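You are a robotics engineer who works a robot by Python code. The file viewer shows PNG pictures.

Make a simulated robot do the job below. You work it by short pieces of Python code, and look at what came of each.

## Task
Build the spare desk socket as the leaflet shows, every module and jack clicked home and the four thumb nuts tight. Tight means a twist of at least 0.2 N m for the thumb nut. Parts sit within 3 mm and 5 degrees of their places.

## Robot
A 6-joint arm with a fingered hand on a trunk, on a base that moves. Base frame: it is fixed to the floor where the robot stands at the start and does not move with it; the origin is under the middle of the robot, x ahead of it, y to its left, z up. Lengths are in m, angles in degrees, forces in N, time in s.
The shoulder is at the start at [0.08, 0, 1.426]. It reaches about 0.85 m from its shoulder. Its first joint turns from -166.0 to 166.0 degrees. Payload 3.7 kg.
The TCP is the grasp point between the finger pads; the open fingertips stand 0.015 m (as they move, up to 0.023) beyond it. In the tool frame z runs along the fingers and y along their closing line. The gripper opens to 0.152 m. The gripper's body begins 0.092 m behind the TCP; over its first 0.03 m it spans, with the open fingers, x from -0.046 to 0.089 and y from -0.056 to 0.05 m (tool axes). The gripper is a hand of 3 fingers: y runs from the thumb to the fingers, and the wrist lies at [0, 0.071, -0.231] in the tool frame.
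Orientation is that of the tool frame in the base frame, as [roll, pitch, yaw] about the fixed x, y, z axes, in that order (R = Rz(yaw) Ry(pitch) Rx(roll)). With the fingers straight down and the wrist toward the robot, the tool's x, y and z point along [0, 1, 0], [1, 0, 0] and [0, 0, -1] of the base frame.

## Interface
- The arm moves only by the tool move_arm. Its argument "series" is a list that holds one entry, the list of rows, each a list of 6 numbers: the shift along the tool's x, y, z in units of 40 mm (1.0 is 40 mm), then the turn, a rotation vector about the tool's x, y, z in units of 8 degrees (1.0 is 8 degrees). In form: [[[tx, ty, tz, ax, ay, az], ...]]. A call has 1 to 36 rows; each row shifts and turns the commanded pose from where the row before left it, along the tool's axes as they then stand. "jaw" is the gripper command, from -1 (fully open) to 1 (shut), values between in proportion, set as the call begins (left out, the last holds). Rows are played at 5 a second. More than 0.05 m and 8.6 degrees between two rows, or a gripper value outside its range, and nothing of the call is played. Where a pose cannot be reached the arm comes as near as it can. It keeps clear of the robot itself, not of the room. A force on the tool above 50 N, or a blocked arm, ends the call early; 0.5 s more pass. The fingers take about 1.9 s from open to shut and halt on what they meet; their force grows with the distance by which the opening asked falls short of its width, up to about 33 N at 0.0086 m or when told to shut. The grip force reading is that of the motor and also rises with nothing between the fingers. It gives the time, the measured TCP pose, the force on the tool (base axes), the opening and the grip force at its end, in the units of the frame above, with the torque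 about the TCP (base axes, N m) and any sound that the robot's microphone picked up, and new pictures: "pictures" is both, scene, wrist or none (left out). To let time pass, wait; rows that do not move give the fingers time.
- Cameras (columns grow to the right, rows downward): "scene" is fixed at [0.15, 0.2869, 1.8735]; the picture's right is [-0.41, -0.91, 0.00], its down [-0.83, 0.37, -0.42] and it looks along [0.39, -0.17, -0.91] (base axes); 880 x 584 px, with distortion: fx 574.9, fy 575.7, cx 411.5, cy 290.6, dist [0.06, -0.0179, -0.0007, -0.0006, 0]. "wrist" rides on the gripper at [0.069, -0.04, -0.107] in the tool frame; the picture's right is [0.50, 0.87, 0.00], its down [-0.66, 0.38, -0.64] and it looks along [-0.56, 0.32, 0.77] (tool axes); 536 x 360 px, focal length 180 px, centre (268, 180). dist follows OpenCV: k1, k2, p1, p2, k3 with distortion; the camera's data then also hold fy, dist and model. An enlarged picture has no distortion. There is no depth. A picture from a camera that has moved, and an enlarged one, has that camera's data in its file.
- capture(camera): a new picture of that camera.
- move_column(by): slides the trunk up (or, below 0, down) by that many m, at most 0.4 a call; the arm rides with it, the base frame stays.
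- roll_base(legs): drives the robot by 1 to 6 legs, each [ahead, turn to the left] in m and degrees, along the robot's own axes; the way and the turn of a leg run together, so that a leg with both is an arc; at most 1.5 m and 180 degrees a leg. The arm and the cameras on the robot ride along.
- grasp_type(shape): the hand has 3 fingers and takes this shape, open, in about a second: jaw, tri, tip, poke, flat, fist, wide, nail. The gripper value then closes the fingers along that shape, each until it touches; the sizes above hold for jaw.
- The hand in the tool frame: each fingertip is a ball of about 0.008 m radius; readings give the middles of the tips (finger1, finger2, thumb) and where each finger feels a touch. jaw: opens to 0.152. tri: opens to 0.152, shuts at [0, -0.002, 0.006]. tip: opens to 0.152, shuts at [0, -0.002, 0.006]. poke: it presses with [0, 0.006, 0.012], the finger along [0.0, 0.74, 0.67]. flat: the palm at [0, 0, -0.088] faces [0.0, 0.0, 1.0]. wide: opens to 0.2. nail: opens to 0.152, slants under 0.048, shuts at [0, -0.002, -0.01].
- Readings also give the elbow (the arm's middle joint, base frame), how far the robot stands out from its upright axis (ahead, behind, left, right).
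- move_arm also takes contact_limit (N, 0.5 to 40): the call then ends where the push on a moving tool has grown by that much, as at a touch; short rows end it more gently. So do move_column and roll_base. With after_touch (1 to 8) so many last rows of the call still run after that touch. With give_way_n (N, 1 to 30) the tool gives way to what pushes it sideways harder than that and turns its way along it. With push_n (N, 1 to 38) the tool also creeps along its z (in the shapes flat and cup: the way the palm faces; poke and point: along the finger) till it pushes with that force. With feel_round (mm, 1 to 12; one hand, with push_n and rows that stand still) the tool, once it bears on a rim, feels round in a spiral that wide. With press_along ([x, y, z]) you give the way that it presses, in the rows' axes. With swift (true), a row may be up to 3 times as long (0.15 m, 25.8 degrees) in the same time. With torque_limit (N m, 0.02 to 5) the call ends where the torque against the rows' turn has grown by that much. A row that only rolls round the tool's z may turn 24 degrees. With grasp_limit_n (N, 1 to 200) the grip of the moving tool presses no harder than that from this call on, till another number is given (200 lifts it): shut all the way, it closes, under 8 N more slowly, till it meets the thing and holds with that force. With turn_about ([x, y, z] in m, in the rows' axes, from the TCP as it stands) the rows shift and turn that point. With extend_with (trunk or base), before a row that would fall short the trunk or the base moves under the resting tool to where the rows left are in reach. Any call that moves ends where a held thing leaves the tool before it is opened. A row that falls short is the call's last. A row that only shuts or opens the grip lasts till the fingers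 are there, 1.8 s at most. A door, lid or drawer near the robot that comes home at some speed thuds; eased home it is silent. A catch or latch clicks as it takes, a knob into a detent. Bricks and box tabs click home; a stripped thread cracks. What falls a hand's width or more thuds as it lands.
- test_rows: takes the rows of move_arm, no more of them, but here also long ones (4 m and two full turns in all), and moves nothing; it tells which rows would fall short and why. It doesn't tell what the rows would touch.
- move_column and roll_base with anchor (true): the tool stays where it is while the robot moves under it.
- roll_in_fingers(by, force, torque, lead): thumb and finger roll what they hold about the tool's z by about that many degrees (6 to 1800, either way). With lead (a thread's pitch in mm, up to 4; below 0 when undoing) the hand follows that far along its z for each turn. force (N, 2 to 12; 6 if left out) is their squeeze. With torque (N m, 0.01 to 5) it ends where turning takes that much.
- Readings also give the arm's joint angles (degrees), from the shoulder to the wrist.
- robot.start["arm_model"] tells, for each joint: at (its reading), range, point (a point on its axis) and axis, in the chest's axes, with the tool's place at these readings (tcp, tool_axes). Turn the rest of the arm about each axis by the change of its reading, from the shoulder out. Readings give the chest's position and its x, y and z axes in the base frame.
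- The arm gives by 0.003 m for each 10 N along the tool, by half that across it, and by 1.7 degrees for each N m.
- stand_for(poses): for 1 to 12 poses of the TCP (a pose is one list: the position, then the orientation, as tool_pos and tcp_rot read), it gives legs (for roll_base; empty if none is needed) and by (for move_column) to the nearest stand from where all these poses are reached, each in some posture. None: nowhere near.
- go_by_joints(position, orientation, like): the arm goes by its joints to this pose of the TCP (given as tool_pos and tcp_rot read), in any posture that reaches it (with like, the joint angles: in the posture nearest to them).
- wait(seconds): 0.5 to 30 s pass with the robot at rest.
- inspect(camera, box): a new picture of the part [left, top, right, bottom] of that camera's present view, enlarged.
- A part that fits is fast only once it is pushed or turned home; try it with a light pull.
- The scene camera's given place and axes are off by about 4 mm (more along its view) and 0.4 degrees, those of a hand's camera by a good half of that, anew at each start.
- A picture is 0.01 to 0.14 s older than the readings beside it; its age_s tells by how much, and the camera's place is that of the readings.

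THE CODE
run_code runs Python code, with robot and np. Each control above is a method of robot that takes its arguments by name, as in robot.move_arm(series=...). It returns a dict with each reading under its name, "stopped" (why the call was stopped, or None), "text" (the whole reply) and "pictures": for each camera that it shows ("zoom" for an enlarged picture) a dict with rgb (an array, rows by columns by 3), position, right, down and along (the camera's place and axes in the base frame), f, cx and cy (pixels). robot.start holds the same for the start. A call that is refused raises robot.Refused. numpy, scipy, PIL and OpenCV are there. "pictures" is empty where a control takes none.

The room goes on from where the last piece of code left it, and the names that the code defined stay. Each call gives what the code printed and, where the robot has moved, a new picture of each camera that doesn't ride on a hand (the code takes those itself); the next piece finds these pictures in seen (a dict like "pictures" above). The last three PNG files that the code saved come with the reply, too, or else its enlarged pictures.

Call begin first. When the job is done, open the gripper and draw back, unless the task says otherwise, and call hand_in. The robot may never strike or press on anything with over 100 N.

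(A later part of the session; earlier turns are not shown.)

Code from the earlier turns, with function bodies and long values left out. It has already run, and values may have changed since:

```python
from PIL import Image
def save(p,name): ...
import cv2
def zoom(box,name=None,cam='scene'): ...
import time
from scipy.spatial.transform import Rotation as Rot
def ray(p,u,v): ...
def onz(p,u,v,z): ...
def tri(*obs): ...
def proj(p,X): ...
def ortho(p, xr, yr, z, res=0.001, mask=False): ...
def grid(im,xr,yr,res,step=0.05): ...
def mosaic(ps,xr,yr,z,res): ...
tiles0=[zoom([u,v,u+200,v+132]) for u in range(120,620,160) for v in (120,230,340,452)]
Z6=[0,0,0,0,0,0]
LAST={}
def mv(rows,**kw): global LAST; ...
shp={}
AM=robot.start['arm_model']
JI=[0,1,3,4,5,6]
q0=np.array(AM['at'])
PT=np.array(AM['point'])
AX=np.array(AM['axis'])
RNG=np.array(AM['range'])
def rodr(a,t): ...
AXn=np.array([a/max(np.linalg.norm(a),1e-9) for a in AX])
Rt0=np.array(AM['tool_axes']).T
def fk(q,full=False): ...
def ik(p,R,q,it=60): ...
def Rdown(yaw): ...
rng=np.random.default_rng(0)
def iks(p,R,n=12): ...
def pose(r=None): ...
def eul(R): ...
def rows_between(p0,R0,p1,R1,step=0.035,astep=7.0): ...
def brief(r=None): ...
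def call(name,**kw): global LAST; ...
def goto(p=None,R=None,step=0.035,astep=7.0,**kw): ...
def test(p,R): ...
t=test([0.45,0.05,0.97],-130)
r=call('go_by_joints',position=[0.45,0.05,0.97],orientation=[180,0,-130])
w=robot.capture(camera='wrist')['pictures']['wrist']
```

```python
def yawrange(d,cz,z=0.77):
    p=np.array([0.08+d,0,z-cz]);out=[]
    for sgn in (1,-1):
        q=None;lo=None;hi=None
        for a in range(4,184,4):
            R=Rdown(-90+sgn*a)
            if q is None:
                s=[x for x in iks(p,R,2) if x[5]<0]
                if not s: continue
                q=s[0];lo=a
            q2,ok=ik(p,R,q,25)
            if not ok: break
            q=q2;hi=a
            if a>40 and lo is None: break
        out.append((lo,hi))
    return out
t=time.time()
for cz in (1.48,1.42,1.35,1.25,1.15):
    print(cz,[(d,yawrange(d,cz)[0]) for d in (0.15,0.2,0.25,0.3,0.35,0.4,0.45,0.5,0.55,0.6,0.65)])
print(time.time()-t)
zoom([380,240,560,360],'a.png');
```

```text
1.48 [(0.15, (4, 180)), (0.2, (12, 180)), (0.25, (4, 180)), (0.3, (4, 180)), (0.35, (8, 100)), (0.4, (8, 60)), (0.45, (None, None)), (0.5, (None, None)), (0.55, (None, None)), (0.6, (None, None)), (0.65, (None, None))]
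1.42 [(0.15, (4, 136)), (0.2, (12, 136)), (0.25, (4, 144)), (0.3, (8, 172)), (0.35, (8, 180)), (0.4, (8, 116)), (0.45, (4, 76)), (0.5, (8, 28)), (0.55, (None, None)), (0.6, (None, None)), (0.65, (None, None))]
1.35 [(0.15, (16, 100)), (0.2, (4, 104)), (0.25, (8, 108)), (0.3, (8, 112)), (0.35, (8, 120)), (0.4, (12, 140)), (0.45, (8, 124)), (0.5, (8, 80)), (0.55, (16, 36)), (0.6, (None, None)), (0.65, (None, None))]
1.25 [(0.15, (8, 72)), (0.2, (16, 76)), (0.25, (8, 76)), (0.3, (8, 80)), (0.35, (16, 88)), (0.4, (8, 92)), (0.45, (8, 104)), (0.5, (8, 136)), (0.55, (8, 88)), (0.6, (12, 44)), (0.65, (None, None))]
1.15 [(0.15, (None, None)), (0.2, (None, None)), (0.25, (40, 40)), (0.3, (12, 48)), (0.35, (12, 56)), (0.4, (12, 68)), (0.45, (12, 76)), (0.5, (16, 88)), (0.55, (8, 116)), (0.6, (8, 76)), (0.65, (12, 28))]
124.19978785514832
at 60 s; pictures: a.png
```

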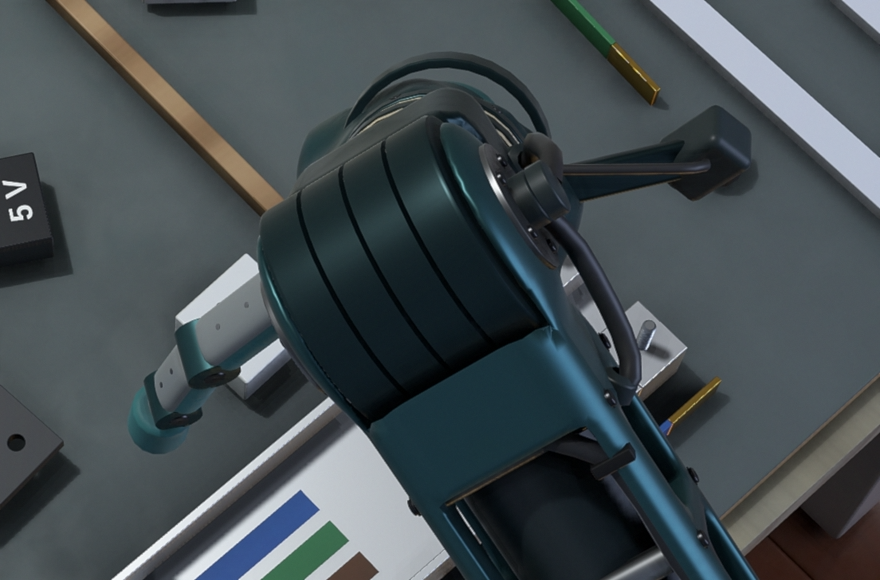

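```python
CAL={'wrist':np.zeros(6),'scene':np.zeros(6)}
def camR(p):
    M=np.array([p['right'],p['down'],p['along']],float).T
    U,_,Vt=np.linalg.svd(M);return U@Vt
def corr(p,d=None):
    if d is None: d=CAL[p['cam']]
    q=dict(p);Rc=camR(p['raw']);R2=Rc@Rot.from_rotvec(d[3:6]).as_matrix()
    q['position']=np.array(p['raw']['position'])+Rc@d[:3];q['right'],q['down'],q['along']=R2.T
    return q
def wrap(p,cam):
    p=dict(p);p['cam']=cam;p['raw']={k:np.array(p[k]) for k in('position','right','down','along')};p['tool']=pose();return corr(p)
def cap(cam='wrist'):
    return wrap(robot.capture(camera=cam)['pictures'][cam],cam)
def zoom(box,name=None,cam='scene'):
    z=wrap(robot.inspect(camera=cam,box=[float(b) for b in box])['pictures']['zoom'],cam)
    if name: save(z,name)
    return z
def look(X,half=0.04,cam='wrist',full=None,name=None):
    full=full or cap(cam)
    H,W=full['rgb'].shape[:2]
    X=np.array(X,float)
    c=proj(full,X); dist=(X-full['position'])@full['along']
    if dist<0.02 or not(5<c[0]<W-5 and 5<c[1]<H-5): return None
    hh=max(full['f']*half/dist,H/12); hh=min(hh,H/2-1); hw=hh*W/H
    u=np.clip(c[0],hw,W-hw);v=np.clip(c[1],hh,H-hh)
    return zoom([round(u-hw),round(v-hh),round(u+hw),round(v+hh)],name,cam)
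def sheet(ims,name,cols=3):
    ims=[i['rgb'] if isinstance(i,dict) else i for i in ims if i is not None]
    h=max(i.shape[0] for i in ims);w_=max(i.shape[1] for i in ims)
    rows=int(np.ceil(len(ims)/cols));out=np.zeros((rows*h,min(cols,len(ims))*w_,3),np.uint8)
    for k,i in enumerate(ims): out[(k//cols)*h:(k//cols)*h+i.shape[0],(k%cols)*w_:(k%cols)*w_+i.shape[1]]=i
    Image.fromarray(out).save(name)
SOCK=[np.array([0.570,0.060,0.77]),np.array([0.753,0.003,0.77]),np.array([0.740,-0.077,0.77])]
views=[]
def survey(p,R,targets):
    goto(p,R); brief()
    f=cap(); views.append((f,[look(t_,0.035,full=f) for t_ in targets]))
TG=SOCK+[np.array([0.46,0.10,0.755])]
survey([0.50,0.05,0.88],-130,TG)
survey([0.55,0.03,0.86],-150,TG)
survey([0.50,0.04,0.88],-175,TG)
sheet([x for v in views for x in [v[0]]+v[1]],'a.png',4)
```

```text
pos [0.5002, 0.0499, 0.8808] rot [-180.0, -0.1, -130.0] F [1.0, 0.1, 0.6] T [0.02, -0.02, -0.02] open 0.1513 grip 0.0 stop None q [-14.6, 13.6, 0.0, 86.1, -32.7, -76.2, -124.2]
pos [0.5512, 0.0304, 0.8604] rot [179.8, -0.1, -150.2] F [-0.2, -0.8, 0.3] T [0.04, 0.0, -0.01] open 0.1513 grip 0.1 stop None q [-11.8, 27.0, 0.0, 60.7, -38.7, -76.9, -102.6]
pos [0.4994, 0.0395, 0.8794] rot [179.9, 0.3, -175.2] F [-1.0, -0.4, -0.2] T [0.04, -0.04, 0.0] open 0.1513 grip 0.0 stop None q [-14.8, 22.5, 0.0, 72.0, -39.9, -99.6, -85.2]
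at 64 s; pictures: scene
```

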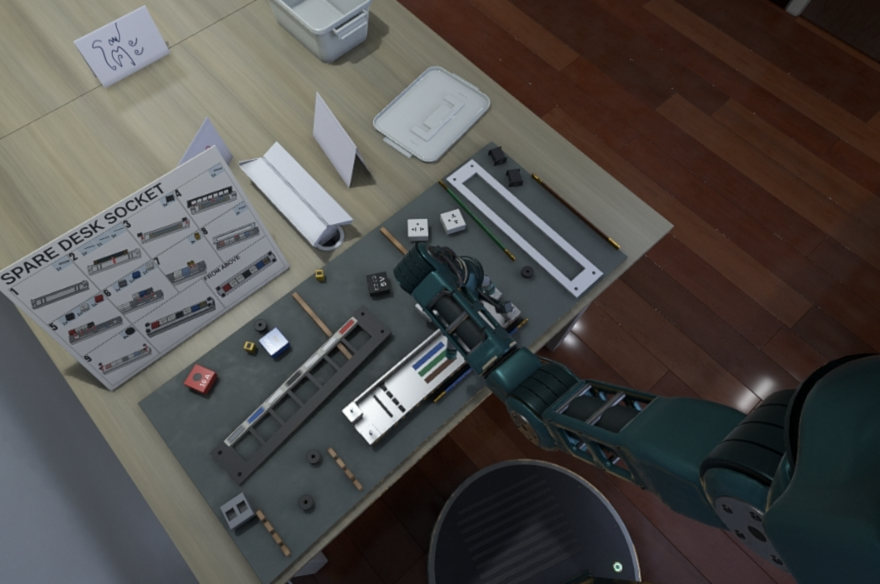

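View /workdir/runs/start0/a.png

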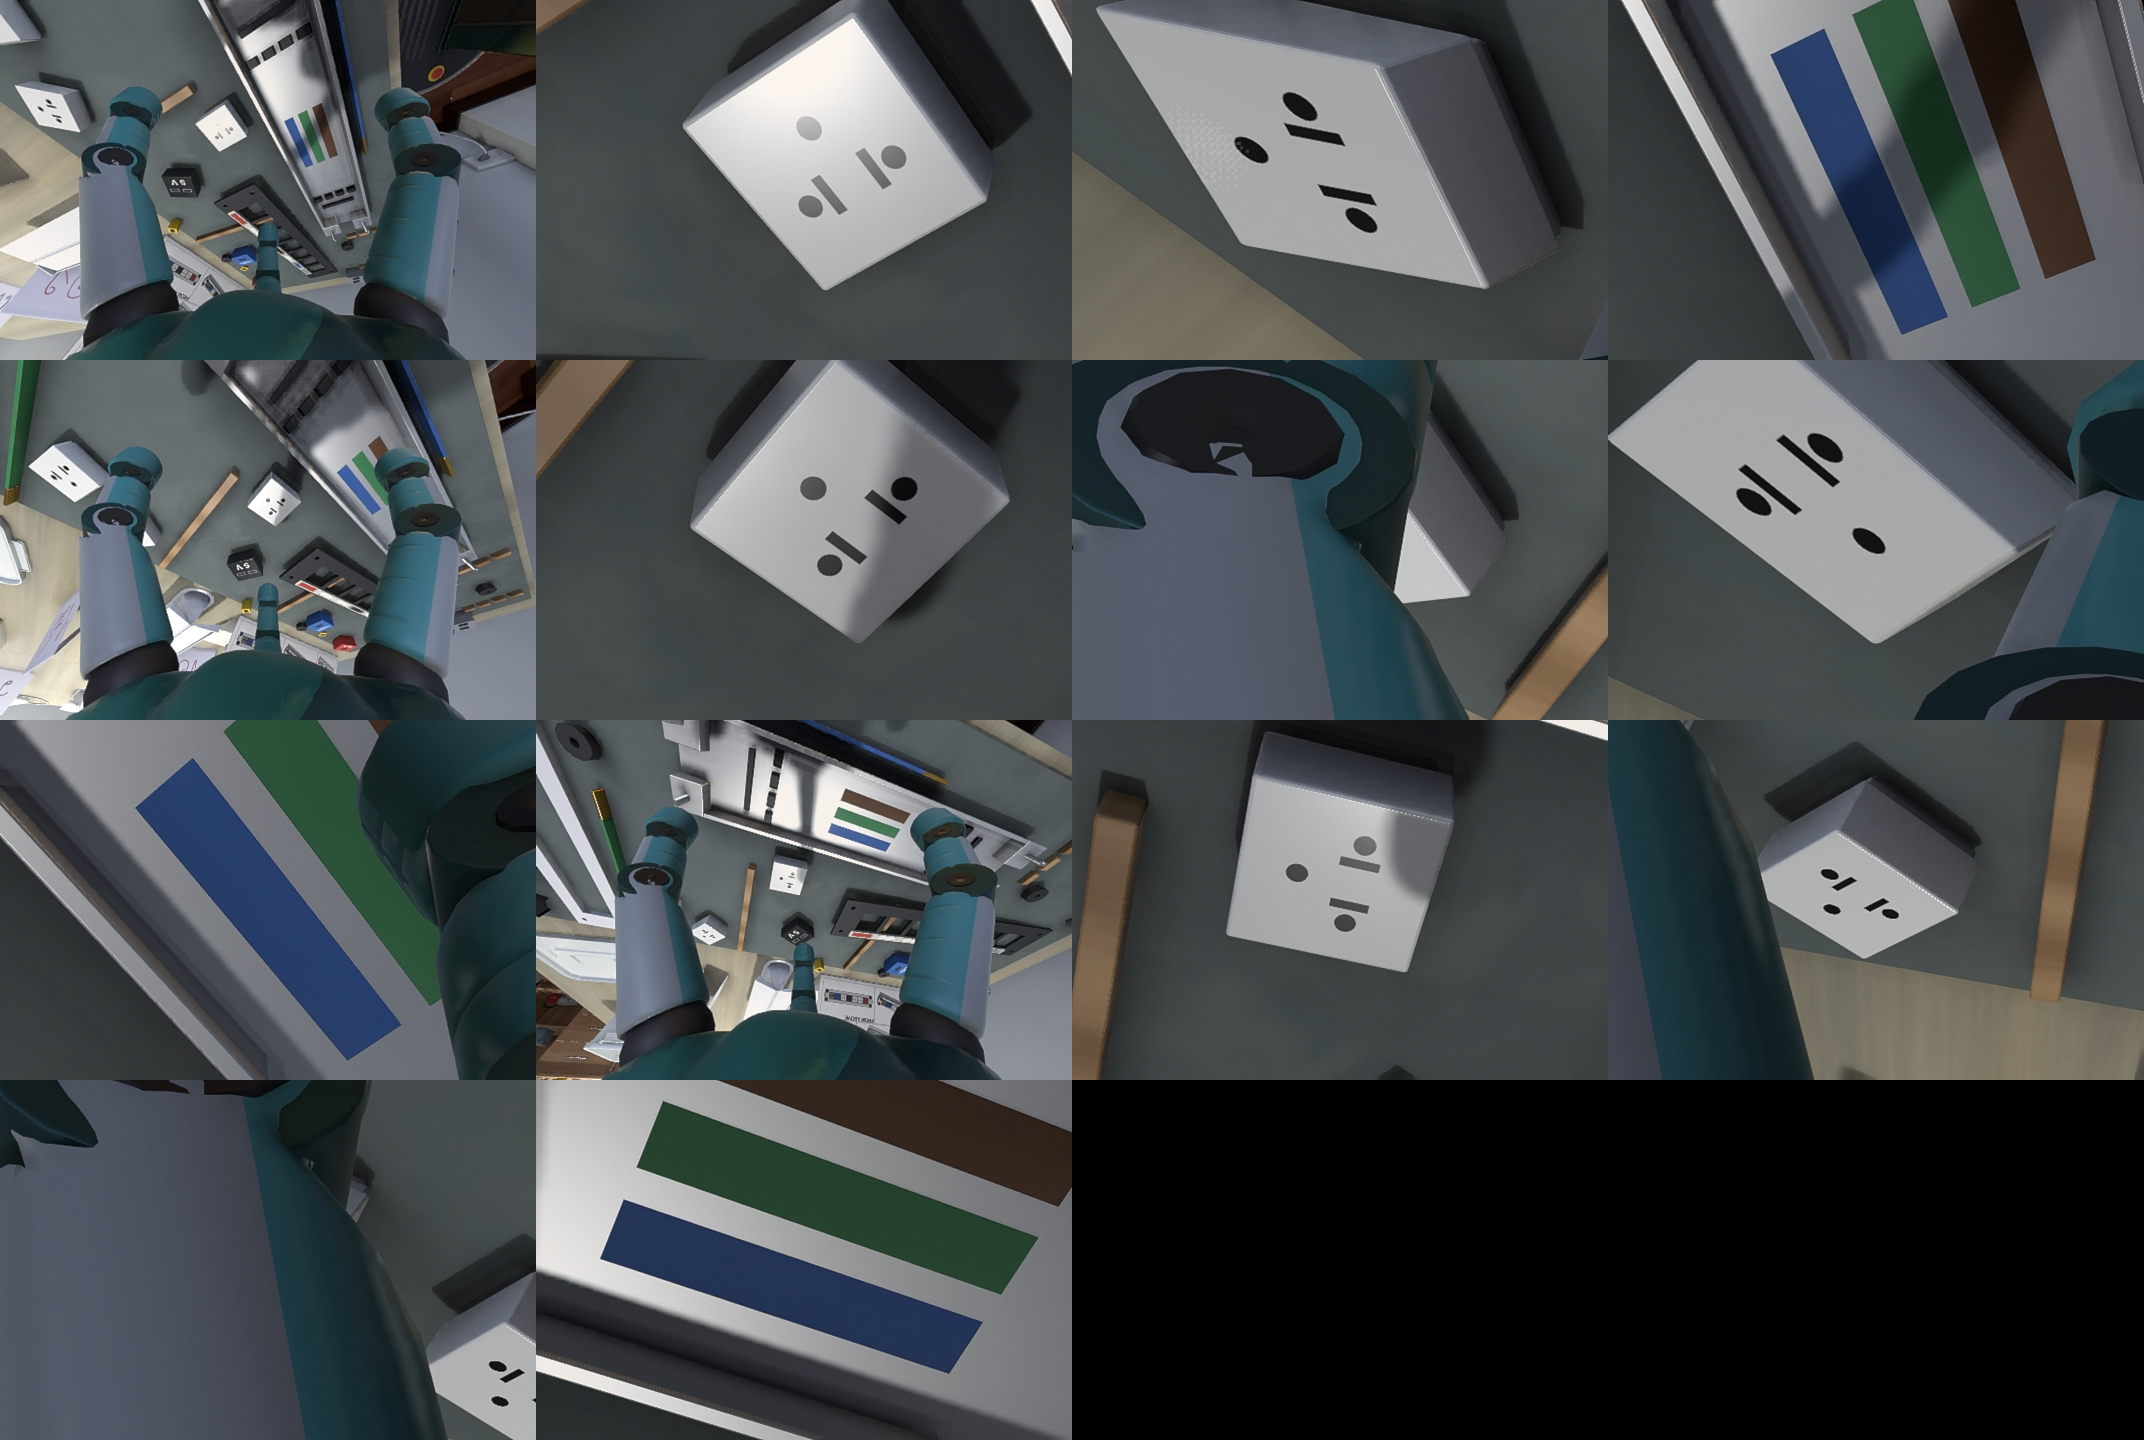

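```python
TG=SOCK+[np.array([0.46,0.10,0.755])]
survey([0.47,0.03,0.86],-200,TG)
survey([0.54,0.08,0.85],-100,TG)
r=call('go_by_joints',position=[0.50,0.06,0.90],orientation=[180,0,-50]); brief()
survey([0.52,0.06,0.87],-50,TG)
survey([0.52,0.03,0.87],-15,TG)
survey([0.50,0.03,0.86],20,TG)
sheet([v[0] for v in views[3:]],'b.png',3)
```

```text
pos [0.4691, 0.0286, 0.8583] rot [-179.9, 0.1, 160.1] F [-0.3, 0.4, -0.9] T [0.0, -0.06, 0.0] open 0.1513 grip 0.1 stop None q [-13.2, 22.5, 0.0, 67.8, -35.3, -110.7, -63.7]
pos [0.5402, 0.0824, 0.8499] rot [179.9, 0.1, -99.7] F [-0.1, 0.0, -0.5] T [-0.01, -0.01, 0.01] open 0.1513 grip 0.0 stop None q [-13.5, 18.1, 0.0, 72.9, -17.9, -54.8, -151.2]
pos [0.4995, 0.0613, 0.9003] rot [179.9, 0.1, -49.8] F [-0.1, 0.1, -0.5] T [0.0, -0.01, 0.01] open 0.1513 grip 0.1 stop None q [-2.2, 11.9, 0.0, 92.7, 24.5, -72.9, 141.4]
pos [0.521, 0.0585, 0.8703] rot [179.8, 0.0, -50.3] F [0.9, 0.1, 0.3] T [0.03, 0.0, 0.02] open 0.1513 grip 0.0 stop None q [-1.9, 15.2, 0.0, 81.5, 25.6, -65.8, 138.1]
pos [0.5191, 0.0286, 0.869] rot [-179.7, -0.5, -15.1] F [-0.8, -0.6, -1.5] T [0.02, 0.02, 0.01] open 0.1513 grip 0.1 stop None q [5.3, 21.3, 0.0, 71.8, 39.6, -85.6, 99.1]
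pos [0.4999, 0.0337, 0.8603] rot [-179.7, 0.4, 20.0] F [-0.8, 0.3, 0.4] T [-0.02, -0.04, 0.0] open 0.1513 grip 0.2 stop None q [4.5, 27.5, 0.0, 59.5, 37.1, -103.5, 69.1]
at 79 s; pictures: scene, b.png
```

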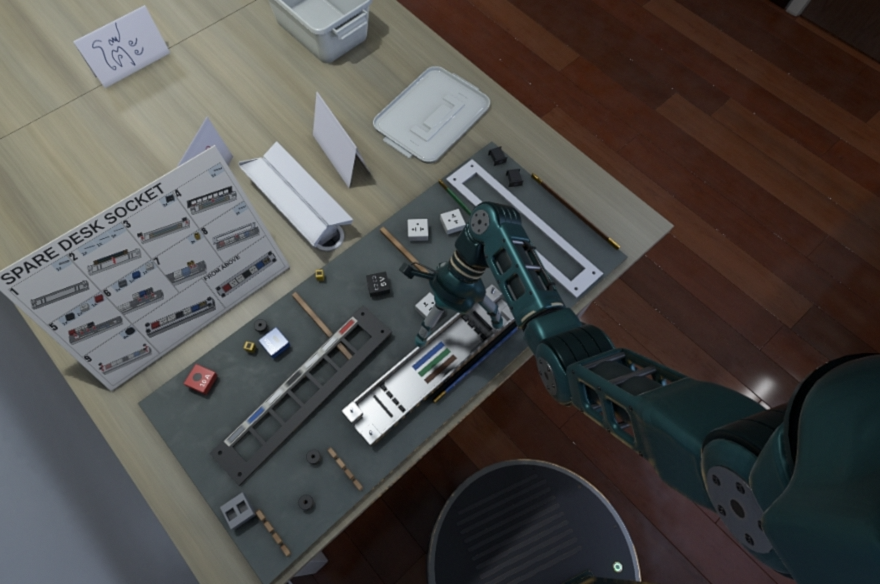

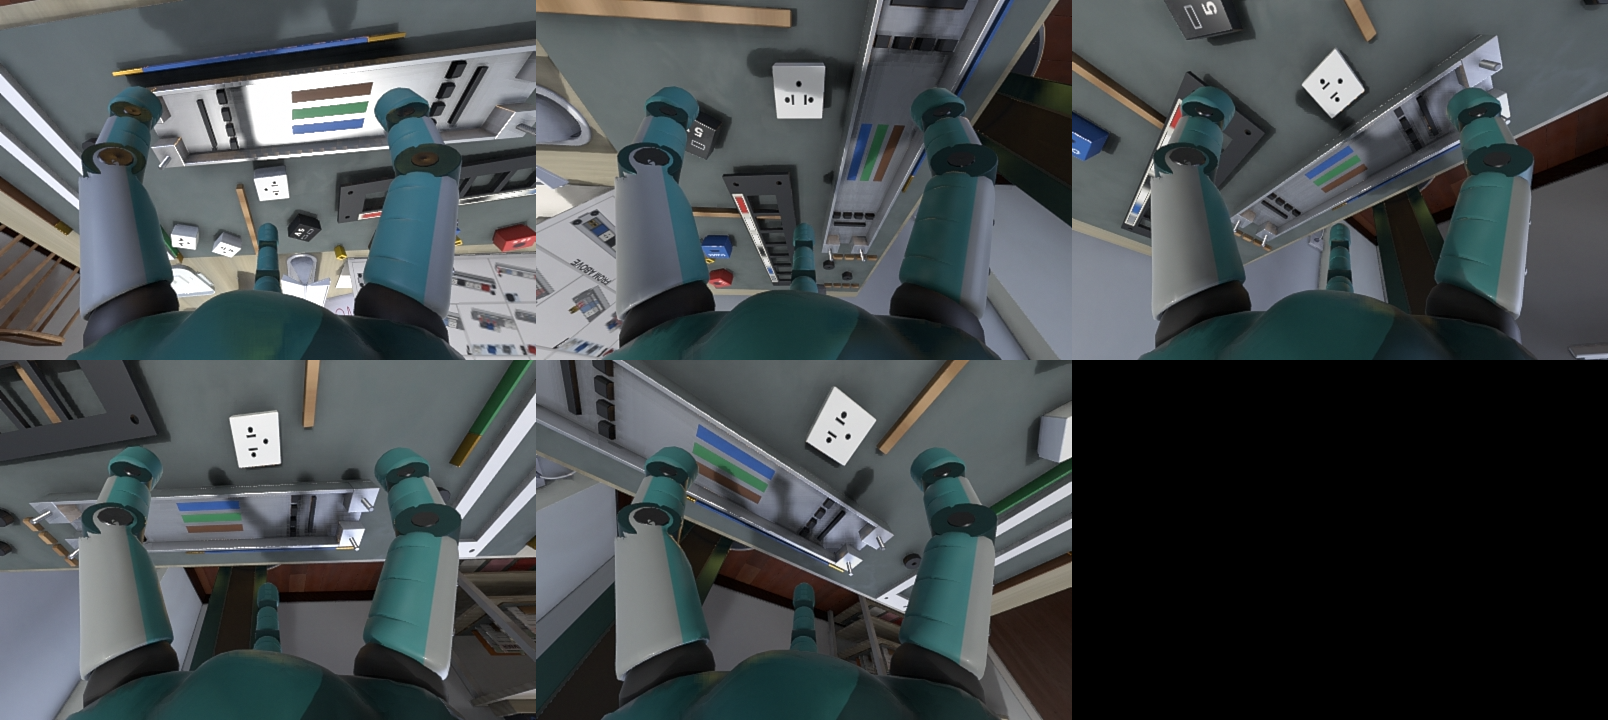

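```python
from scipy import ndimage as ndi, optimize as opt
print(tri((views[0][1][0],273,128),(views[1][1][0],277,128),(views[2][1][0],225,152)))
tiles0=[wrap(t_,'scene') if 'raw' not in t_ else t_ for t_ in tiles0]
def blobs(p,c,half,z,res=0.0002,fn=None):
    xr=(c[0]-half,c[0]+half);yr=(c[1]-half,c[1]+half)
    im,m=ortho(p,xr,yr,z,res,True)
    if fn is None:
        g=im.astype(np.float32).mean(2);bg=cv2.morphologyEx(g,cv2.MORPH_CLOSE,np.ones((45,45),np.uint8))
        mn=cv2.erode(g,np.ones((15,15),np.uint8))
        k=(g<(bg+mn)/2)&(bg-mn>35)
    else: k=fn(im.astype(np.float32))
    k&=m>1
    lab,n=ndi.label(k);out=[]
    for i in range(1,n+1):
        rr,cc=np.nonzero(lab==i)
        if len(rr)<100: continue
        P=np.c_[xr[1]-rr*res,yr[1]-cc*res];ev,evec=np.linalg.eigh(np.cov(P.T))
        out.append(dict(c=np.r_[P.mean(0),z],area=len(rr)*res*res*1e6,sd=np.sqrt(ev)*1e3,dir=evec[:,1],edge=bool(m[rr,cc].min()<3 or rr.min()==0 or cc.min()==0 or rr.max()==k.shape[0]-1 or cc.max()==k.shape[1]-1),P=P))
    return out
def besttile(X,tiles):
    sc=[]
    for p in tiles:
        u,v=proj(p,X);h,w_=p['rgb'].shape[:2];sc.append(min(u,w_-u,v,h-v))
    return tiles[int(np.argmax(sc))]
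for s in SOCK:
    print([(b['c'].round(4).tolist(),round(b['area'],1),b['sd'].round(2).tolist()) for b in blobs(besttile(s,tiles0),s,0.025,0.775) if b['area']<80])
for v in views:
    if v[1][0] is not None: print([(b['c'].round(4).tolist(),round(b['area'],1),b['sd'].round(2).tolist()) for b in blobs(v[1][0],SOCK[0],0.025,0.775) if b['area']<80 and b['sd'][1]<2])
```

```text
(array([0.55853819, 0.04297906, 0.78649366]), [0.0004, 0.0003, 0.0002])
[([0.5936, 0.0623, 0.775], 28.6, [0.91, 2.99]), ([0.5936, 0.0435, 0.775], 4.2, [0.37, 1.05]), ([0.5848, 0.0836, 0.775], 4.5, [0.39, 1.08]), ([0.5776, 0.0367, 0.775], 29.4, [0.92, 3.02]), ([0.5789, 0.0664, 0.775], 17.4, [1.16, 1.19]), ([0.5709, 0.0836, 0.775], 29.4, [0.91, 3.04]), ([0.5742, 0.0646, 0.775], 17.4, [0.58, 2.48]), ([0.5734, 0.0504, 0.775], 17.0, [1.14, 1.19]), ([0.5635, 0.0606, 0.775], 17.8, [0.6, 2.5]), ([0.5555, 0.0834, 0.775], 16.0, [0.44, 3.09]), ([0.5588, 0.0589, 0.775], 17.4, [1.18, 1.18]), ([0.5546, 0.0366, 0.775], 4.7, [0.41, 1.07]), ([0.5466, 0.0469, 0.775], 76.2, [1.15, 8.24]), ([0.5463, 0.0735, 0.775], 4.1, [0.38, 1.0])]
[([0.7766, 0.0186, 0.775], 5.1, [0.44, 1.06]), ([0.7766, 0.0018, 0.775], 26.8, [0.91, 2.79]), ([0.7666, -0.0204, 0.775], 4.8, [0.43, 1.04]), ([0.7591, 0.0266, 0.775], 26.8, [0.91, 2.79]), ([0.7607, 0.0006, 0.775], 16.4, [1.13, 1.16]), ([0.7503, -0.0203, 0.775], 28.6, [0.91, 2.9]), ([0.7526, 0.0154, 0.775], 16.9, [1.16, 1.17]), ([0.7508, 0.0108, 0.775], 16.8, [0.57, 2.52]), ([0.7464, 0.0002, 0.775], 17.2, [0.59, 2.37]), ([0.7445, -0.0044, 0.775], 17.1, [1.17, 1.17]), ([0.7332, -0.0149, 0.775], 65.7, [1.82, 4.14]), ([0.7372, 0.0267, 0.775], 4.6, [0.43, 1.0]), ([0.7294, 0.0093, 0.775], 27.7, [0.92, 2.79])]
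[([0.7506, -0.0817, 0.775], 16.8, [1.15, 1.17]), ([0.7456, -0.0812, 0.775], 16.3, [0.55, 2.43]), ([0.7409, -0.0678, 0.775], 16.0, [1.11, 1.15]), ([0.7342, -0.0803, 0.775], 16.7, [0.57, 2.47]), ([0.7292, -0.08, 0.775], 17.0, [1.15, 1.18])]
[([0.569, 0.0637, 0.775], 21.3, [1.3, 1.31]), ([0.5632, 0.0469, 0.775], 20.8, [1.27, 1.31]), ([0.5479, 0.0559, 0.775], 21.4, [1.3, 1.31])]
[([0.5728, 0.0836, 0.775], 5.5, [0.49, 1.11]), ([0.5671, 0.0652, 0.775], 21.4, [1.3, 1.31]), ([0.5612, 0.0483, 0.775], 20.9, [1.27, 1.32]), ([0.5465, 0.0574, 0.775], 15.6, [0.95, 1.36]), ([0.5456, 0.0515, 0.775], 5.4, [0.42, 1.11])]
[([0.593, 0.0419, 0.775], 10.0, [0.7, 1.21]), ([0.5717, 0.0627, 0.775], 21.2, [1.29, 1.31]), ([0.5658, 0.046, 0.775], 20.3, [1.26, 1.29]), ([0.5507, 0.0551, 0.775], 21.2, [1.29, 1.3]), ([0.5459, 0.0596, 0.775], 7.0, [0.6, 1.35])]
[([0.5745, 0.0593, 0.775], 20.4, [1.27, 1.28]), ([0.5682, 0.0426, 0.775], 19.8, [1.24, 1.27]), ([0.5532, 0.0519, 0.775], 20.5, [1.26, 1.3]), ([0.5464, 0.0695, 0.775], 4.0, [0.36, 1.09]), ([0.5455, 0.0369, 0.775], 4.8, [0.35, 1.34])]
[([0.5841, 0.0448, 0.775], 9.6, [0.52, 1.67]), ([0.5842, 0.0365, 0.775], 5.0, [0.46, 1.05]), ([0.5802, 0.0361, 0.775], 5.2, [0.62, 0.9]), ([0.5677, 0.0831, 0.775], 16.7, [1.11, 1.3]), ([0.5648, 0.0609, 0.775], 21.2, [1.3, 1.3]), ([0.5589, 0.044, 0.775], 20.5, [1.26, 1.29]), ([0.5465, 0.0741, 0.775], 4.2, [0.36, 1.1])]
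[([0.567, 0.0831, 0.775], 13.9, [0.99, 1.2]), ([0.5635, 0.0606, 0.775], 20.8, [1.28, 1.29]), ([0.5576, 0.0438, 0.775], 20.3, [1.25, 1.29]), ([0.5465, 0.0743, 0.775], 4.4, [0.37, 1.11])]
[([0.5685, 0.0829, 0.775], 9.0, [0.61, 1.25]), ([0.5645, 0.0601, 0.775], 21.0, [1.29, 1.3]), ([0.5587, 0.0432, 0.775], 20.2, [1.25, 1.29]), ([0.5464, 0.0733, 0.775], 4.1, [0.36, 1.09])]
[([0.567, 0.0553, 0.775], 21.2, [1.3, 1.3]), ([0.5611, 0.0384, 0.775], 20.3, [1.26, 1.29]), ([0.5464, 0.0475, 0.775], 14.6, [0.9, 1.35])]
at 79 s; pictures: none, as the robot has not moved
```

```python
def dots(p,c,z):
    bs=[b for b in blobs(p,c,0.035,z) if 13<b['area']<23 and b['sd'][1]/b['sd'][0]<1.15 and not b['edge']]
    best=None
    import itertools
    for a,b,e in itertools.permutations(bs,3):
        d=lambda x,y:np.linalg.norm(x['c']-y['c'])
        if abs(d(a,b)-0.0205)<0.002 and abs(d(a,e)-0.0163)<0.002 and abs(d(b,e)-0.0163)<0.002 and np.cross(a['c']-e['c'],b['c']-e['c'])[2]>0:
            best=[e['c'],a['c'],b['c']]
    return best
colf={'blue':lambda i:(i[...,2]>1.35*i[...,0]+5)&(i[...,2]>1.25*i[...,1]),'green':lambda i:(i[...,1]>1.25*i[...,0]+3)&(i[...,1]>1.2*i[...,2])}
OBS=[]
stiles=[]
for k,s in enumerate(SOCK):
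    ps=[besttile(s,tiles0)]+[v[1][k] for v in views if v[1][k] is not None]
    for p in ps:
        d=dots(p,s-[0.005,0,0],0.7865)
        print(k,p['cam'],None if d is None else np.round(d,4)[:,:2].tolist())
        if d:
            for j,x in enumerate(d): OBS.append((('s',k,j),p,proj(p,x),x))
```

```text
0 scene [[0.5689, 0.0529], [0.5744, 0.0686], [0.5544, 0.0613]]
0 wrist [[0.559, 0.0427], [0.5645, 0.0586], [0.5445, 0.0513]]
0 wrist [[0.5583, 0.0431], [0.5638, 0.0589], [0.5438, 0.0517]]
0 wrist [[0.5586, 0.0431], [0.5641, 0.0589], [0.5443, 0.0516]]
0 wrist [[0.5576, 0.0409], [0.5635, 0.0566], [0.5435, 0.0497]]
0 wrist [[0.5595, 0.0416], [0.565, 0.0575], [0.545, 0.0501]]
0 wrist [[0.5598, 0.0431], [0.5654, 0.0589], [0.5454, 0.0516]]
0 wrist [[0.5608, 0.0436], [0.5663, 0.0595], [0.5463, 0.0521]]
0 wrist [[0.5606, 0.0415], [0.5662, 0.0574], [0.5461, 0.0501]]
1 scene [[0.7543, 0.0036], [0.7463, 0.0183], [0.7383, -0.0014]]
1 wrist [[0.7431, -0.0074], [0.7352, 0.0073], [0.7272, -0.0123]]
1 wrist None
1 wrist [[0.7412, -0.0068], [0.7335, 0.0078], [0.7254, -0.0117]]
1 wrist [[0.7389, -0.0115], [0.7315, 0.0032], [0.723, -0.0161]]
2 scene [[0.7347, -0.0641], [0.7231, -0.0762], [0.7443, -0.0778]]
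2 wrist [[0.7224, -0.0747], [0.7109, -0.0867], [0.7318, -0.0883]]
2 wrist None
2 wrist [[0.7176, -0.0781], [0.7058, -0.0898], [0.7266, -0.0918]]
at 79 s; pictures: none, as the robot has not moved
```

```python
def rectcorners(P):
    (cx,cy),(a,b),t=cv2.minAreaRect((P*1e4).astype(np.float32));return cv2.boxPoints(((cx,cy),(a,b),t))/1e4
for p in [besttile(TG[3],tiles0)]+[v[1][3] for v in views if v[1][3] is not None]:
    for n in colf:
        for b in blobs(p,[0.45,0.095],0.07,0.772,0.0002,colf[n]):
            if b['area']>700 and not b['edge']:
                print(p['cam'],n,b['c'].round(4),round(b['area']),b['sd'].round(2)*np.sqrt(12),np.degrees(np.arctan(b['dir'][0]/-b['dir'][1])).round(2))
                if b['area']>880: OBS.append((('strip',n),p,proj(p,b['c']),b['c']))
def bundle(OBS,verbose=True):
    keys=sorted({o[0] for o in OBS},key=str);ki={k:i for i,k in enumerate(keys)}
    vk=lambda p:(p['cam'],)+tuple(np.round(p['raw']['position'],4))
    vs=sorted({vk(o[1]) for o in OBS if o[1]['cam']=='wrist'});vi={k:i for i,k in enumerate(vs)}
    X0=np.array([np.mean([o[3] for o in OBS if o[0]==k and o[1]['cam']=='wrist'] or [o[3] for o in OBS if o[0]==k],0) for k in keys])
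    n=len(keys)
    def res(x):
        r=[x[:3]/0.0025,x[3:6]/0.004,x[6:9]/0.005,x[9:12]/0.008];X=x[12:12+3*n].reshape(-1,3);V=x[12+3*n:].reshape(-1,6)
        r.append((V/np.array([3e-4]*3+[0.0012]*3)).ravel())
        for k,p,uv,_ in OBS:
            d=x[:6]+V[vi[vk(p)]] if p['cam']=='wrist' else x[6:12]
            q=corr(p,d);dist=(X[ki[k]]-q['position'])@q['along']
            r.append((proj(q,X[ki[k]])-uv)*dist/q['f']/0.0002)
        return np.concatenate(r)
    s=opt.least_squares(res,np.r_[CAL['wrist'],CAL['scene'],X0.ravel(),np.zeros(6*len(vs))],loss='soft_l1',x_scale=0.001)
    x=s.x;sd=np.sqrt(np.diag(np.linalg.inv(s.jac.T@s.jac)))
    if verbose:
        print('wrist',(x[:3]*1e3).round(2),np.degrees(x[3:6]).round(3),'sd',(sd[:3]*1e3).round(2),np.degrees(sd[3:6]).round(3))
        print('scene',(x[6:9]*1e3).round(2),np.degrees(x[9:12]).round(3),'sd',(sd[6:9]*1e3).round(2))
        V=x[12+3*n:].reshape(-1,6);print('view sd',(V.std(0)[:3]*1e3).round(2),np.degrees(V.std(0)[3:]).round(3),'rms',np.sqrt((s.fun[12+V.size:]**2).mean()))
    return x[:6],x[6:12],{k:x[12+3*i:15+3*i] for k,i in ki.items()}
cw,cs,LM=bundle(OBS)
for k in LM: print(k,LM[k].round(4))
```

```text
scene blue [0.473  0.1064 0.772 ] 924 [11.60474041 79.50113207] 17.49
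scene green [0.4559 0.101  0.772 ] 881 [11.1544072  78.98151683] 17.52
wrist blue [0.4641 0.0947 0.772 ] 943 [11.84722752 79.53577308] 17.29
wrist blue [0.4636 0.0949 0.772 ] 952 [11.91650956 79.91682426] 17.34
wrist blue [0.4634 0.0955 0.772 ] 925 [11.63938143 79.39720902] 17.17
wrist green [0.4464 0.0902 0.772 ] 924 [11.63938143 79.362568  ] 17.21
wrist blue [0.463  0.0949 0.772 ] 909 [11.50081736 78.98151683] 16.18
wrist green [0.4459 0.0899 0.772 ] 908 [11.50081736 78.94687581] 16.22
wrist blue [0.4672 0.0953 0.772 ] 953 [12.05507362 79.08543987] 17.04
wrist green [0.4502 0.09   0.772 ] 922 [11.70866346 78.66974768] 17.01
wrist blue [0.4679 0.0957 0.772 ] 957 [12.05507362 79.32792699] 17.43
wrist green [0.4509 0.0903 0.772 ] 926 [11.74330448 78.87759378] 17.4
wrist blue [0.4674 0.0952 0.772 ] 945 [11.91650956 79.18936292] 17.01
wrist [0.57 0.09 0.01] [-0.25  -0.194 -0.323] sd [0.51 1.68 1.82] [0.122 0.177 0.227]
scene [ 1.16  1.52 -1.82] [-0.122  0.561 -0.042] sd [4.44 4.21 4.38]
view sd [0.42 0.4  0.26] [0.049 0.154 0.251] rms 0.2636615920235894
('s', 0, 0) [0.5594 0.0432 0.7873]
('s', 0, 1) [0.5648 0.059  0.7874]
('s', 0, 2) [0.5449 0.0516 0.7874]
('s', 1, 0) [ 0.7438 -0.0065  0.7879]
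('s', 1, 1) [0.7359 0.0082 0.7879]
('s', 1, 2) [ 0.7279 -0.0114  0.7878]
('s', 2, 0) [ 0.7245 -0.0743  0.7876]
('s', 2, 1) [ 0.713  -0.0864  0.7875]
('s', 2, 2) [ 0.734  -0.088   0.7877]
('strip', 'blue') [0.4645 0.0963 0.7699]
('strip', 'green') [0.4473 0.0909 0.7699]
at 79 s; pictures: none, as the robot has not moved
```

```python
CAL['wrist']=cw;CAL['scene']=cs
for f,zs_ in views:
    p,R=f['tool']
    print('tool',p,eul(R).round(2),'cam in tool',(R.T@(f['raw']['position']-p)).round(4),np.degrees(Rot.from_matrix(R.T@camR(f['raw'])).as_rotvec()).round(2))
    for z in zs_:
        if z is not None: print('     ',(z['raw']['position']-f['raw']['position']).round(4),np.degrees(Rot.from_matrix(camR(z['raw'])@camR(f['raw']).T).as_rotvec()).round(2),z['age_s'])
```

```text
tool [0.5002 0.0499 0.8808] [-1.8e+02 -1.0e-01 -1.3e+02] cam in tool [ 0.0705 -0.0405 -0.1069] [-36.26 -20.93  57.41]
      [0. 0. 0.] [0. 0. 0.] 0.106
      [0. 0. 0.] [0. 0. 0.] 0.106
      [0. 0. 0.] [0. 0. 0.] 0.106
tool [0.5512 0.0304 0.8604] [ 1.798e+02 -1.000e-01 -1.502e+02] cam in tool [ 0.0692 -0.0404 -0.1068] [-36.37 -20.85  57.49]
      [0. 0. 0.] [0. 0. 0.] 0.121
      [0. 0. 0.] [0. 0. 0.] 0.121
      [0. 0. 0.] [0. 0. 0.] 0.121
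      [0. 0. 0.] [0. 0. 0.] 0.121
tool [0.4994 0.0395 0.8794] [ 179.9    0.3 -175.2] cam in tool [ 0.0689 -0.041  -0.106 ] [-36.3  -20.88  57.42]
      [0. 0. 0.] [0. 0. 0.] 0.119
      [0. 0. 0.] [0. 0. 0.] 0.119
      [0. 0. 0.] [0. 0. 0.] 0.119
      [0. 0. 0.] [0. 0. 0.] 0.119
tool [0.4691 0.0286 0.8583] [-1.799e+02  1.000e-01  1.601e+02] cam in tool [ 0.068  -0.0398 -0.1076] [-36.27 -20.96  57.45]
      [0. 0. 0.] [0. 0. 0.] 0.117
      [0. 0. 0.] [0. 0. 0.] 0.117
      [0. 0. 0.] [0. 0. 0.] 0.117
      [0. 0. 0.] [0. 0. 0.] 0.117
tool [0.5402 0.0824 0.8499] [ 1.799e+02  1.000e-01 -9.970e+01] cam in tool [ 0.0703 -0.0402 -0.1076] [-36.25 -20.88  57.48]
      [0. 0. 0.] [0. 0. 0.] 0.094
      [0. 0. 0.] [0. 0. 0.] 0.094
tool [0.521  0.0585 0.8703] [179.8  -0.  -50.3] cam in tool [ 0.0694 -0.0394 -0.1064] [-36.33 -20.96  57.43]
      [0. 0. 0.] [0. 0. 0.] 0.098
      [0. 0. 0.] [0. 0. 0.] 0.098
tool [0.5191 0.0286 0.869 ] [-179.7   -0.5  -15.1] cam in tool [ 0.0693 -0.0419 -0.1075] [-36.21 -20.9   57.51]
      [0. 0. 0.] [0. 0. 0.] 0.095
      [0. 0. 0.] [0. 0. 0.] 0.095
tool [0.4999 0.0337 0.8603] [-179.7    0.4   20. ] cam in tool [ 0.0687 -0.0358 -0.1066] [-36.26 -20.97  57.52]
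      [0. 0. 0.] [0. 0. 0.] 0.092
      [0. 0. 0.] [0. 0. 0.] 0.092
at 79 s; pictures: none, as the robot has not moved
```

```python
def settle(t=0.5):
    return call('wait',seconds=t)
for i in range(3):
    settle(); brief(); f=cap(); p,R=pose(); print((R.T@(f['raw']['position']-p)).round(4))
def tilt(yaw,ax,deg):
    return Rot.from_rotvec(np.radians(deg)*np.array(ax,float)/np.linalg.norm(ax)).as_matrix()@Rdown(yaw)
views=[]
SOCK=[np.array([0.556,0.051,0.7875]),np.array([0.736,-0.003,0.7875]),np.array([0.724,-0.083,0.7875])]
TG=SOCK+[np.array([0.456,0.0935,0.77])]
def survey(p,R,targets=None):
    goto(p,R); settle(0.7); brief()
    f=cap(); views.append((f,[look(t_,0.03 if i<3 else 0.05,full=f) for i,t_ in enumerate(targets or TG)]))
survey([0.52,0.05,0.85],15)
survey([0.50,0.04,0.90],-20)
survey([0.53,0.07,0.86],-50)
survey([0.50,0.07,0.88],tilt(-40,[0,1,0],-20))
survey([0.50,0.07,0.88],tilt(-30,[1,0,0],20))
goto([0.5,0.06,0.92],-50)
r=call('go_by_joints',position=[0.50,0.06,0.92],orientation=[180,0,-105]); brief()
survey([0.52,0.08,0.86],-105)
survey([0.52,0.05,0.88],tilt(-120,[0,1,0],-20))
survey([0.50,0.05,0.88],tilt(-140,[1,0,0],-20))
survey([0.52,0.05,0.86],-150)
survey([0.49,0.05,0.88],-180)
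survey([0.47,0.04,0.85],-200)
```

```text
pos [0.4999, 0.0338, 0.8603] rot [-179.7, 0.4, 20.0] F [0.6, -1.2, -0.3] T [0.04, 0.0, 0.0] open 0.1513 grip 0.1 stop None q [4.5, 27.5, 0.0, 59.5, 37.0, -103.5, 69.1]
[ 0.0687 -0.0361 -0.1066]
pos [0.4999, 0.0338, 0.8603] rot [-179.7, 0.4, 20.0] F [-0.9, 0.4, -0.5] T [0.01, -0.02, 0.01] open 0.1513 grip 0.1 stop None q [4.5, 27.5, 0.0, 59.5, 37.0, -103.5, 69.1]
[ 0.0687 -0.0359 -0.1066]
pos [0.4999, 0.0337, 0.8603] rot [-179.7, 0.4, 20.0] F [-0.4, -0.2, 0.4] T [0.0, -0.03, 0.0] open 0.1513 grip 0.0 stop None q [4.5, 27.5, 0.0, 59.5, 37.0, -103.5, 69.1]
[ 0.0687 -0.0359 -0.1066]
pos [0.5197, 0.0475, 0.85] rot [179.8, -0.1, 15.2] F [-0.2, 0.0, 0.0] T [-0.03, 0.05, -0.01] open 0.1513 grip 0.0 stop None q [2.4, 30.4, 0.0, 52.3, 37.8, -95.2, 71.5]
pos [0.5002, 0.0393, 0.9007] rot [180.0, 0.1, -20.0] F [-0.3, 0.8, 0.3] T [0.0, 0.0, 0.01] open 0.1513 grip 0.1 stop None q [3.8, 17.1, 0.0, 85.1, 38.1, -89.2, 110.3]
pos [0.5314, 0.0705, 0.86] rot [-179.7, -0.1, -50.0] F [0.3, 0.2, 0.2] T [0.0, -0.03, 0.03] open 0.1513 grip 0.0 stop None q [-3.6, 17.1, 0.0, 76.2, 25.8, -61.7, 137.7]
pos [0.4999, 0.0694, 0.8779] rot [-167.4, -15.0, -41.7] F [-0.1, -0.4, 1.2] T [-0.02, 0.01, 0.03] open 0.1513 grip 0.1 stop None q [-3.1, 0.0, 0.0, 97.0, 34.4, -53.3, 117.6]
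pos [0.4997, 0.0704, 0.882] rot [-162.1, 9.7, -28.4] F [0.0, 0.0, -0.1] T [0.01, 0.0, 0.0] open 0.1513 grip 0.1 stop None q [9.9, 15.7, 0.0, 75.5, 57.6, -80.0, 109.1]
pos [0.5, 0.0592, 0.9209] rot [-179.7, 0.1, -105.0] F [-0.2, -0.3, 0.5] T [0.0, -0.01, 0.0] open 0.1513 grip 0.0 stop None q [-12.5, 11.2, 0.0, 98.0, -18.0, -73.2, -152.9]
pos [0.5196, 0.0801, 0.8604] rot [179.6, 0.0, -104.9] F [0.6, 0.4, -0.7] T [-0.03, -0.01, -0.04] open 0.1513 grip 0.1 stop None q [-14.9, 14.9, 0.0, 79.9, -21.4, -60.9, -145.3]
pos [0.5206, 0.0506, 0.8776] rot [-162.4, 10.0, -118.6] F [-0.5, -0.3, 0.4] T [0.0, 0.02, 0.01] open 0.1513 grip 0.1 stop None q [-15.9, 2.7, 0.0, 92.3, -42.1, -51.8, -116.5]
pos [0.5002, 0.0504, 0.8805] rot [-164.4, -12.9, -141.7] F [0.3, 0.2, 0.9] T [0.03, 0.0, -0.01] open 0.1513 grip 0.1 stop None q [-25.7, 21.0, 0.0, 67.9, -56.4, -86.1, -106.8]
pos [0.52, 0.0493, 0.8612] rot [-179.8, -0.2, -150.1] F [-0.1, 0.5, 0.0] T [-0.01, 0.0, -0.02] open 0.1513 grip 0.0 stop None q [-15.4, 21.5, 0.0, 69.7, -39.2, -81.9, -102.1]
pos [0.488, 0.0497, 0.8792] rot [179.8, 0.1, 180.0] F [0.1, -0.4, 0.4] T [0.01, 0.01, 0.03] open 0.1513 grip 0.2 stop None q [-16.4, 22.3, 0.0, 72.4, -39.3, -103.9, -80.2]
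pos [0.4715, 0.0399, 0.8498] rot [-179.7, -0.2, 160.1] F [0.8, -0.6, 0.5] T [-0.04, 0.0, 0.0] open 0.1513 grip 0.1 stop None q [-14.4, 23.9, 0.0, 63.2, -34.3, -109.1, -60.9]
at 110 s; pictures: scene, 192_zoom.png, 193_zoom.png, 194_zoom.png
```

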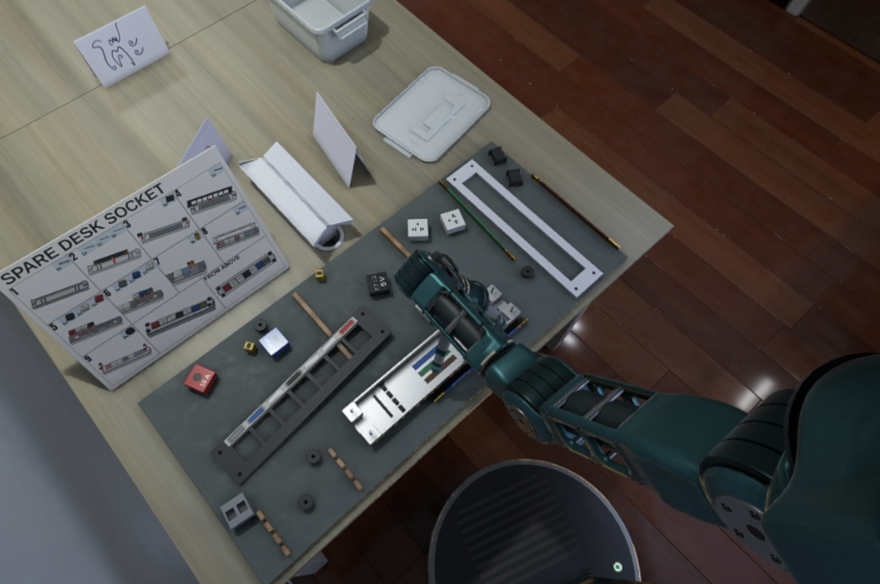

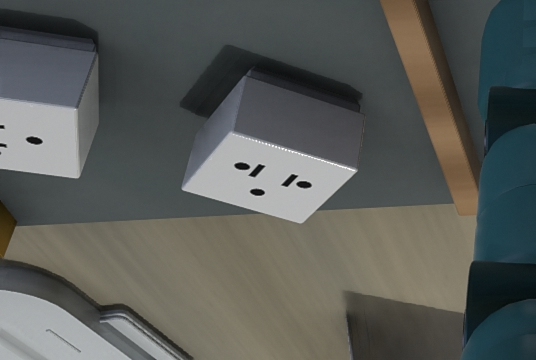

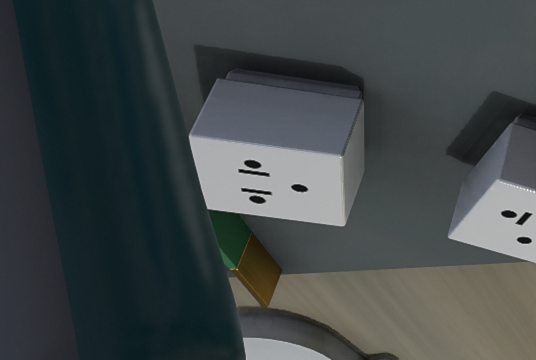

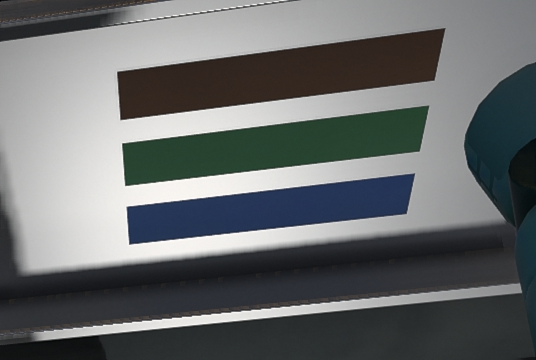

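```python
OBS=[]
tiles0=[corr(t_) for t_ in tiles0]
for k,s in enumerate(SOCK):
    ps=[besttile(s,tiles0)]+[v[1][k] for v in views if v[1][k] is not None]
    for p in ps:
        d=dots(p,s,0.7875)
        if k==0: print(k,p['cam'],None if d is None else np.round(d,4)[:,:2].tolist())
        if d:
            for j,x in enumerate(d): OBS.append((('s',k,j),p,proj(p,x),x))
for p in [besttile(TG[3],tiles0)]+[v[1][3] for v in views if v[1][3] is not None]:
    for n in colf:
        for b in blobs(p,[0.45,0.095],0.07,0.770,0.0002,colf[n]):
            if b['area']>890 and not b['edge']:
                print(p['cam'],n,b['c'].round(4),round(b['area']),(b['sd']*np.sqrt(12)).round(1),np.degrees(np.arctan(b['dir'][0]/-b['dir'][1])).round(2))
                OBS.append((('strip',n),p,proj(p,b['c']),b['c']))
cw,cs,LM=bundle(OBS)
for k in LM: print(k,LM[k].round(4))
```

```text
0 scene [[0.5593, 0.0432], [0.5648, 0.059], [0.5449, 0.0516]]
0 wrist [[0.5602, 0.0421], [0.5657, 0.0578], [0.5458, 0.0505]]
0 wrist [[0.5605, 0.042], [0.5659, 0.0577], [0.5462, 0.0505]]
0 wrist [[0.561, 0.043], [0.5664, 0.0586], [0.5467, 0.0513]]
0 wrist [[0.56, 0.0437], [0.5654, 0.0594], [0.5456, 0.0521]]
0 wrist [[0.5608, 0.0426], [0.5662, 0.0583], [0.5465, 0.051]]
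0 wrist [[0.56, 0.0417], [0.5654, 0.0574], [0.5456, 0.0501]]
0 wrist [[0.5591, 0.0431], [0.5646, 0.0589], [0.5447, 0.0516]]
0 wrist [[0.5597, 0.0445], [0.5652, 0.0603], [0.5452, 0.0529]]
0 wrist [[0.5593, 0.0427], [0.5647, 0.0585], [0.5449, 0.0512]]
0 wrist [[0.5597, 0.044], [0.5651, 0.0598], [0.5452, 0.0524]]
0 wrist [[0.5595, 0.0434], [0.565, 0.0592], [0.545, 0.0518]]
scene blue [0.4645 0.0964 0.77  ] 928 [11.6 79.8] 17.36
wrist blue [0.4658 0.0949 0.77  ] 981 [12.3 79.8] 17.3
wrist green [0.4485 0.0898 0.77  ] 943 [11.8 79.6] 17.3
wrist blue [0.4663 0.0949 0.77  ] 970 [12.1 79.9] 17.37
wrist green [0.4491 0.0895 0.77  ] 940 [11.8 79.6] 17.39
wrist blue [0.4671 0.0956 0.77  ] 974 [12.2 79.9] 17.4
wrist green [0.45   0.0902 0.77  ] 933 [11.7 79.4] 17.43
wrist blue [0.4653 0.0965 0.77  ] 967 [12.1 80. ] 17.51
wrist green [0.4481 0.0911 0.77  ] 943 [11.8 79.8] 17.54
wrist blue [0.4666 0.0952 0.77  ] 970 [12.1 79.8] 17.43
wrist green [0.4495 0.0898 0.77  ] 937 [11.8 79.5] 17.44
wrist blue [0.4656 0.0945 0.77  ] 964 [12.  80.1] 17.5
wrist green [0.4485 0.0889 0.77  ] 929 [11.7 79.7] 17.56
wrist blue [0.4645 0.0963 0.77  ] 956 [11.9 80. ] 17.4
wrist green [0.4473 0.0907 0.77  ] 937 [11.7 79.9] 17.44
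wrist blue [0.4649 0.0977 0.77  ] 949 [11.9 79.9] 17.36
wrist green [0.4477 0.0922 0.77  ] 936 [11.7 79.9] 17.36
wrist blue [0.4649 0.0953 0.77  ] 947 [11.8 80. ] 17.55
wrist green [0.4477 0.0898 0.77  ] 929 [11.7 79.5] 17.54
wrist blue [0.4648 0.0969 0.77  ] 921 [11.6 79.6] 17.44
wrist green [0.4477 0.0914 0.77  ] 919 [11.6 79.5] 17.46
wrist blue [0.4643 0.0964 0.77  ] 913 [11.5 79.7] 17.44
wrist green [0.4471 0.091  0.77  ] 910 [11.4 79.5] 17.42
wrist [0.63 0.04 0.89] [-0.056 -0.356 -0.346] sd [0.43 0.55 0.86] [0.088 0.133 0.167]
scene [ 2.55  0.82 -4.89] [-0.144  0.463  0.06 ] sd [4.92 4.04 5.4 ]
view sd [0.25 0.42 0.18] [0.059 0.035 0.038] rms 0.20825203812795706
('s', 0, 0) [0.5605 0.0431 0.7853]
('s', 0, 1) [0.566  0.059  0.7853]
('s', 0, 2) [0.546  0.0516 0.7852]
('s', 1, 0) [ 0.7456 -0.0068  0.786 ]
('s', 1, 1) [0.7377 0.008  0.7859]
('s', 1, 2) [ 0.7296 -0.0117  0.7859]
('s', 2, 0) [ 0.7258 -0.0747  0.7862]
('s', 2, 1) [ 0.7141 -0.0867  0.7862]
('s', 2, 2) [ 0.7352 -0.0884  0.7863]
('strip', 'blue') [0.4654 0.0966 0.767 ]
('strip', 'green') [0.448  0.0912 0.7668]
at 110 s; pictures: none, as the robot has not moved
```

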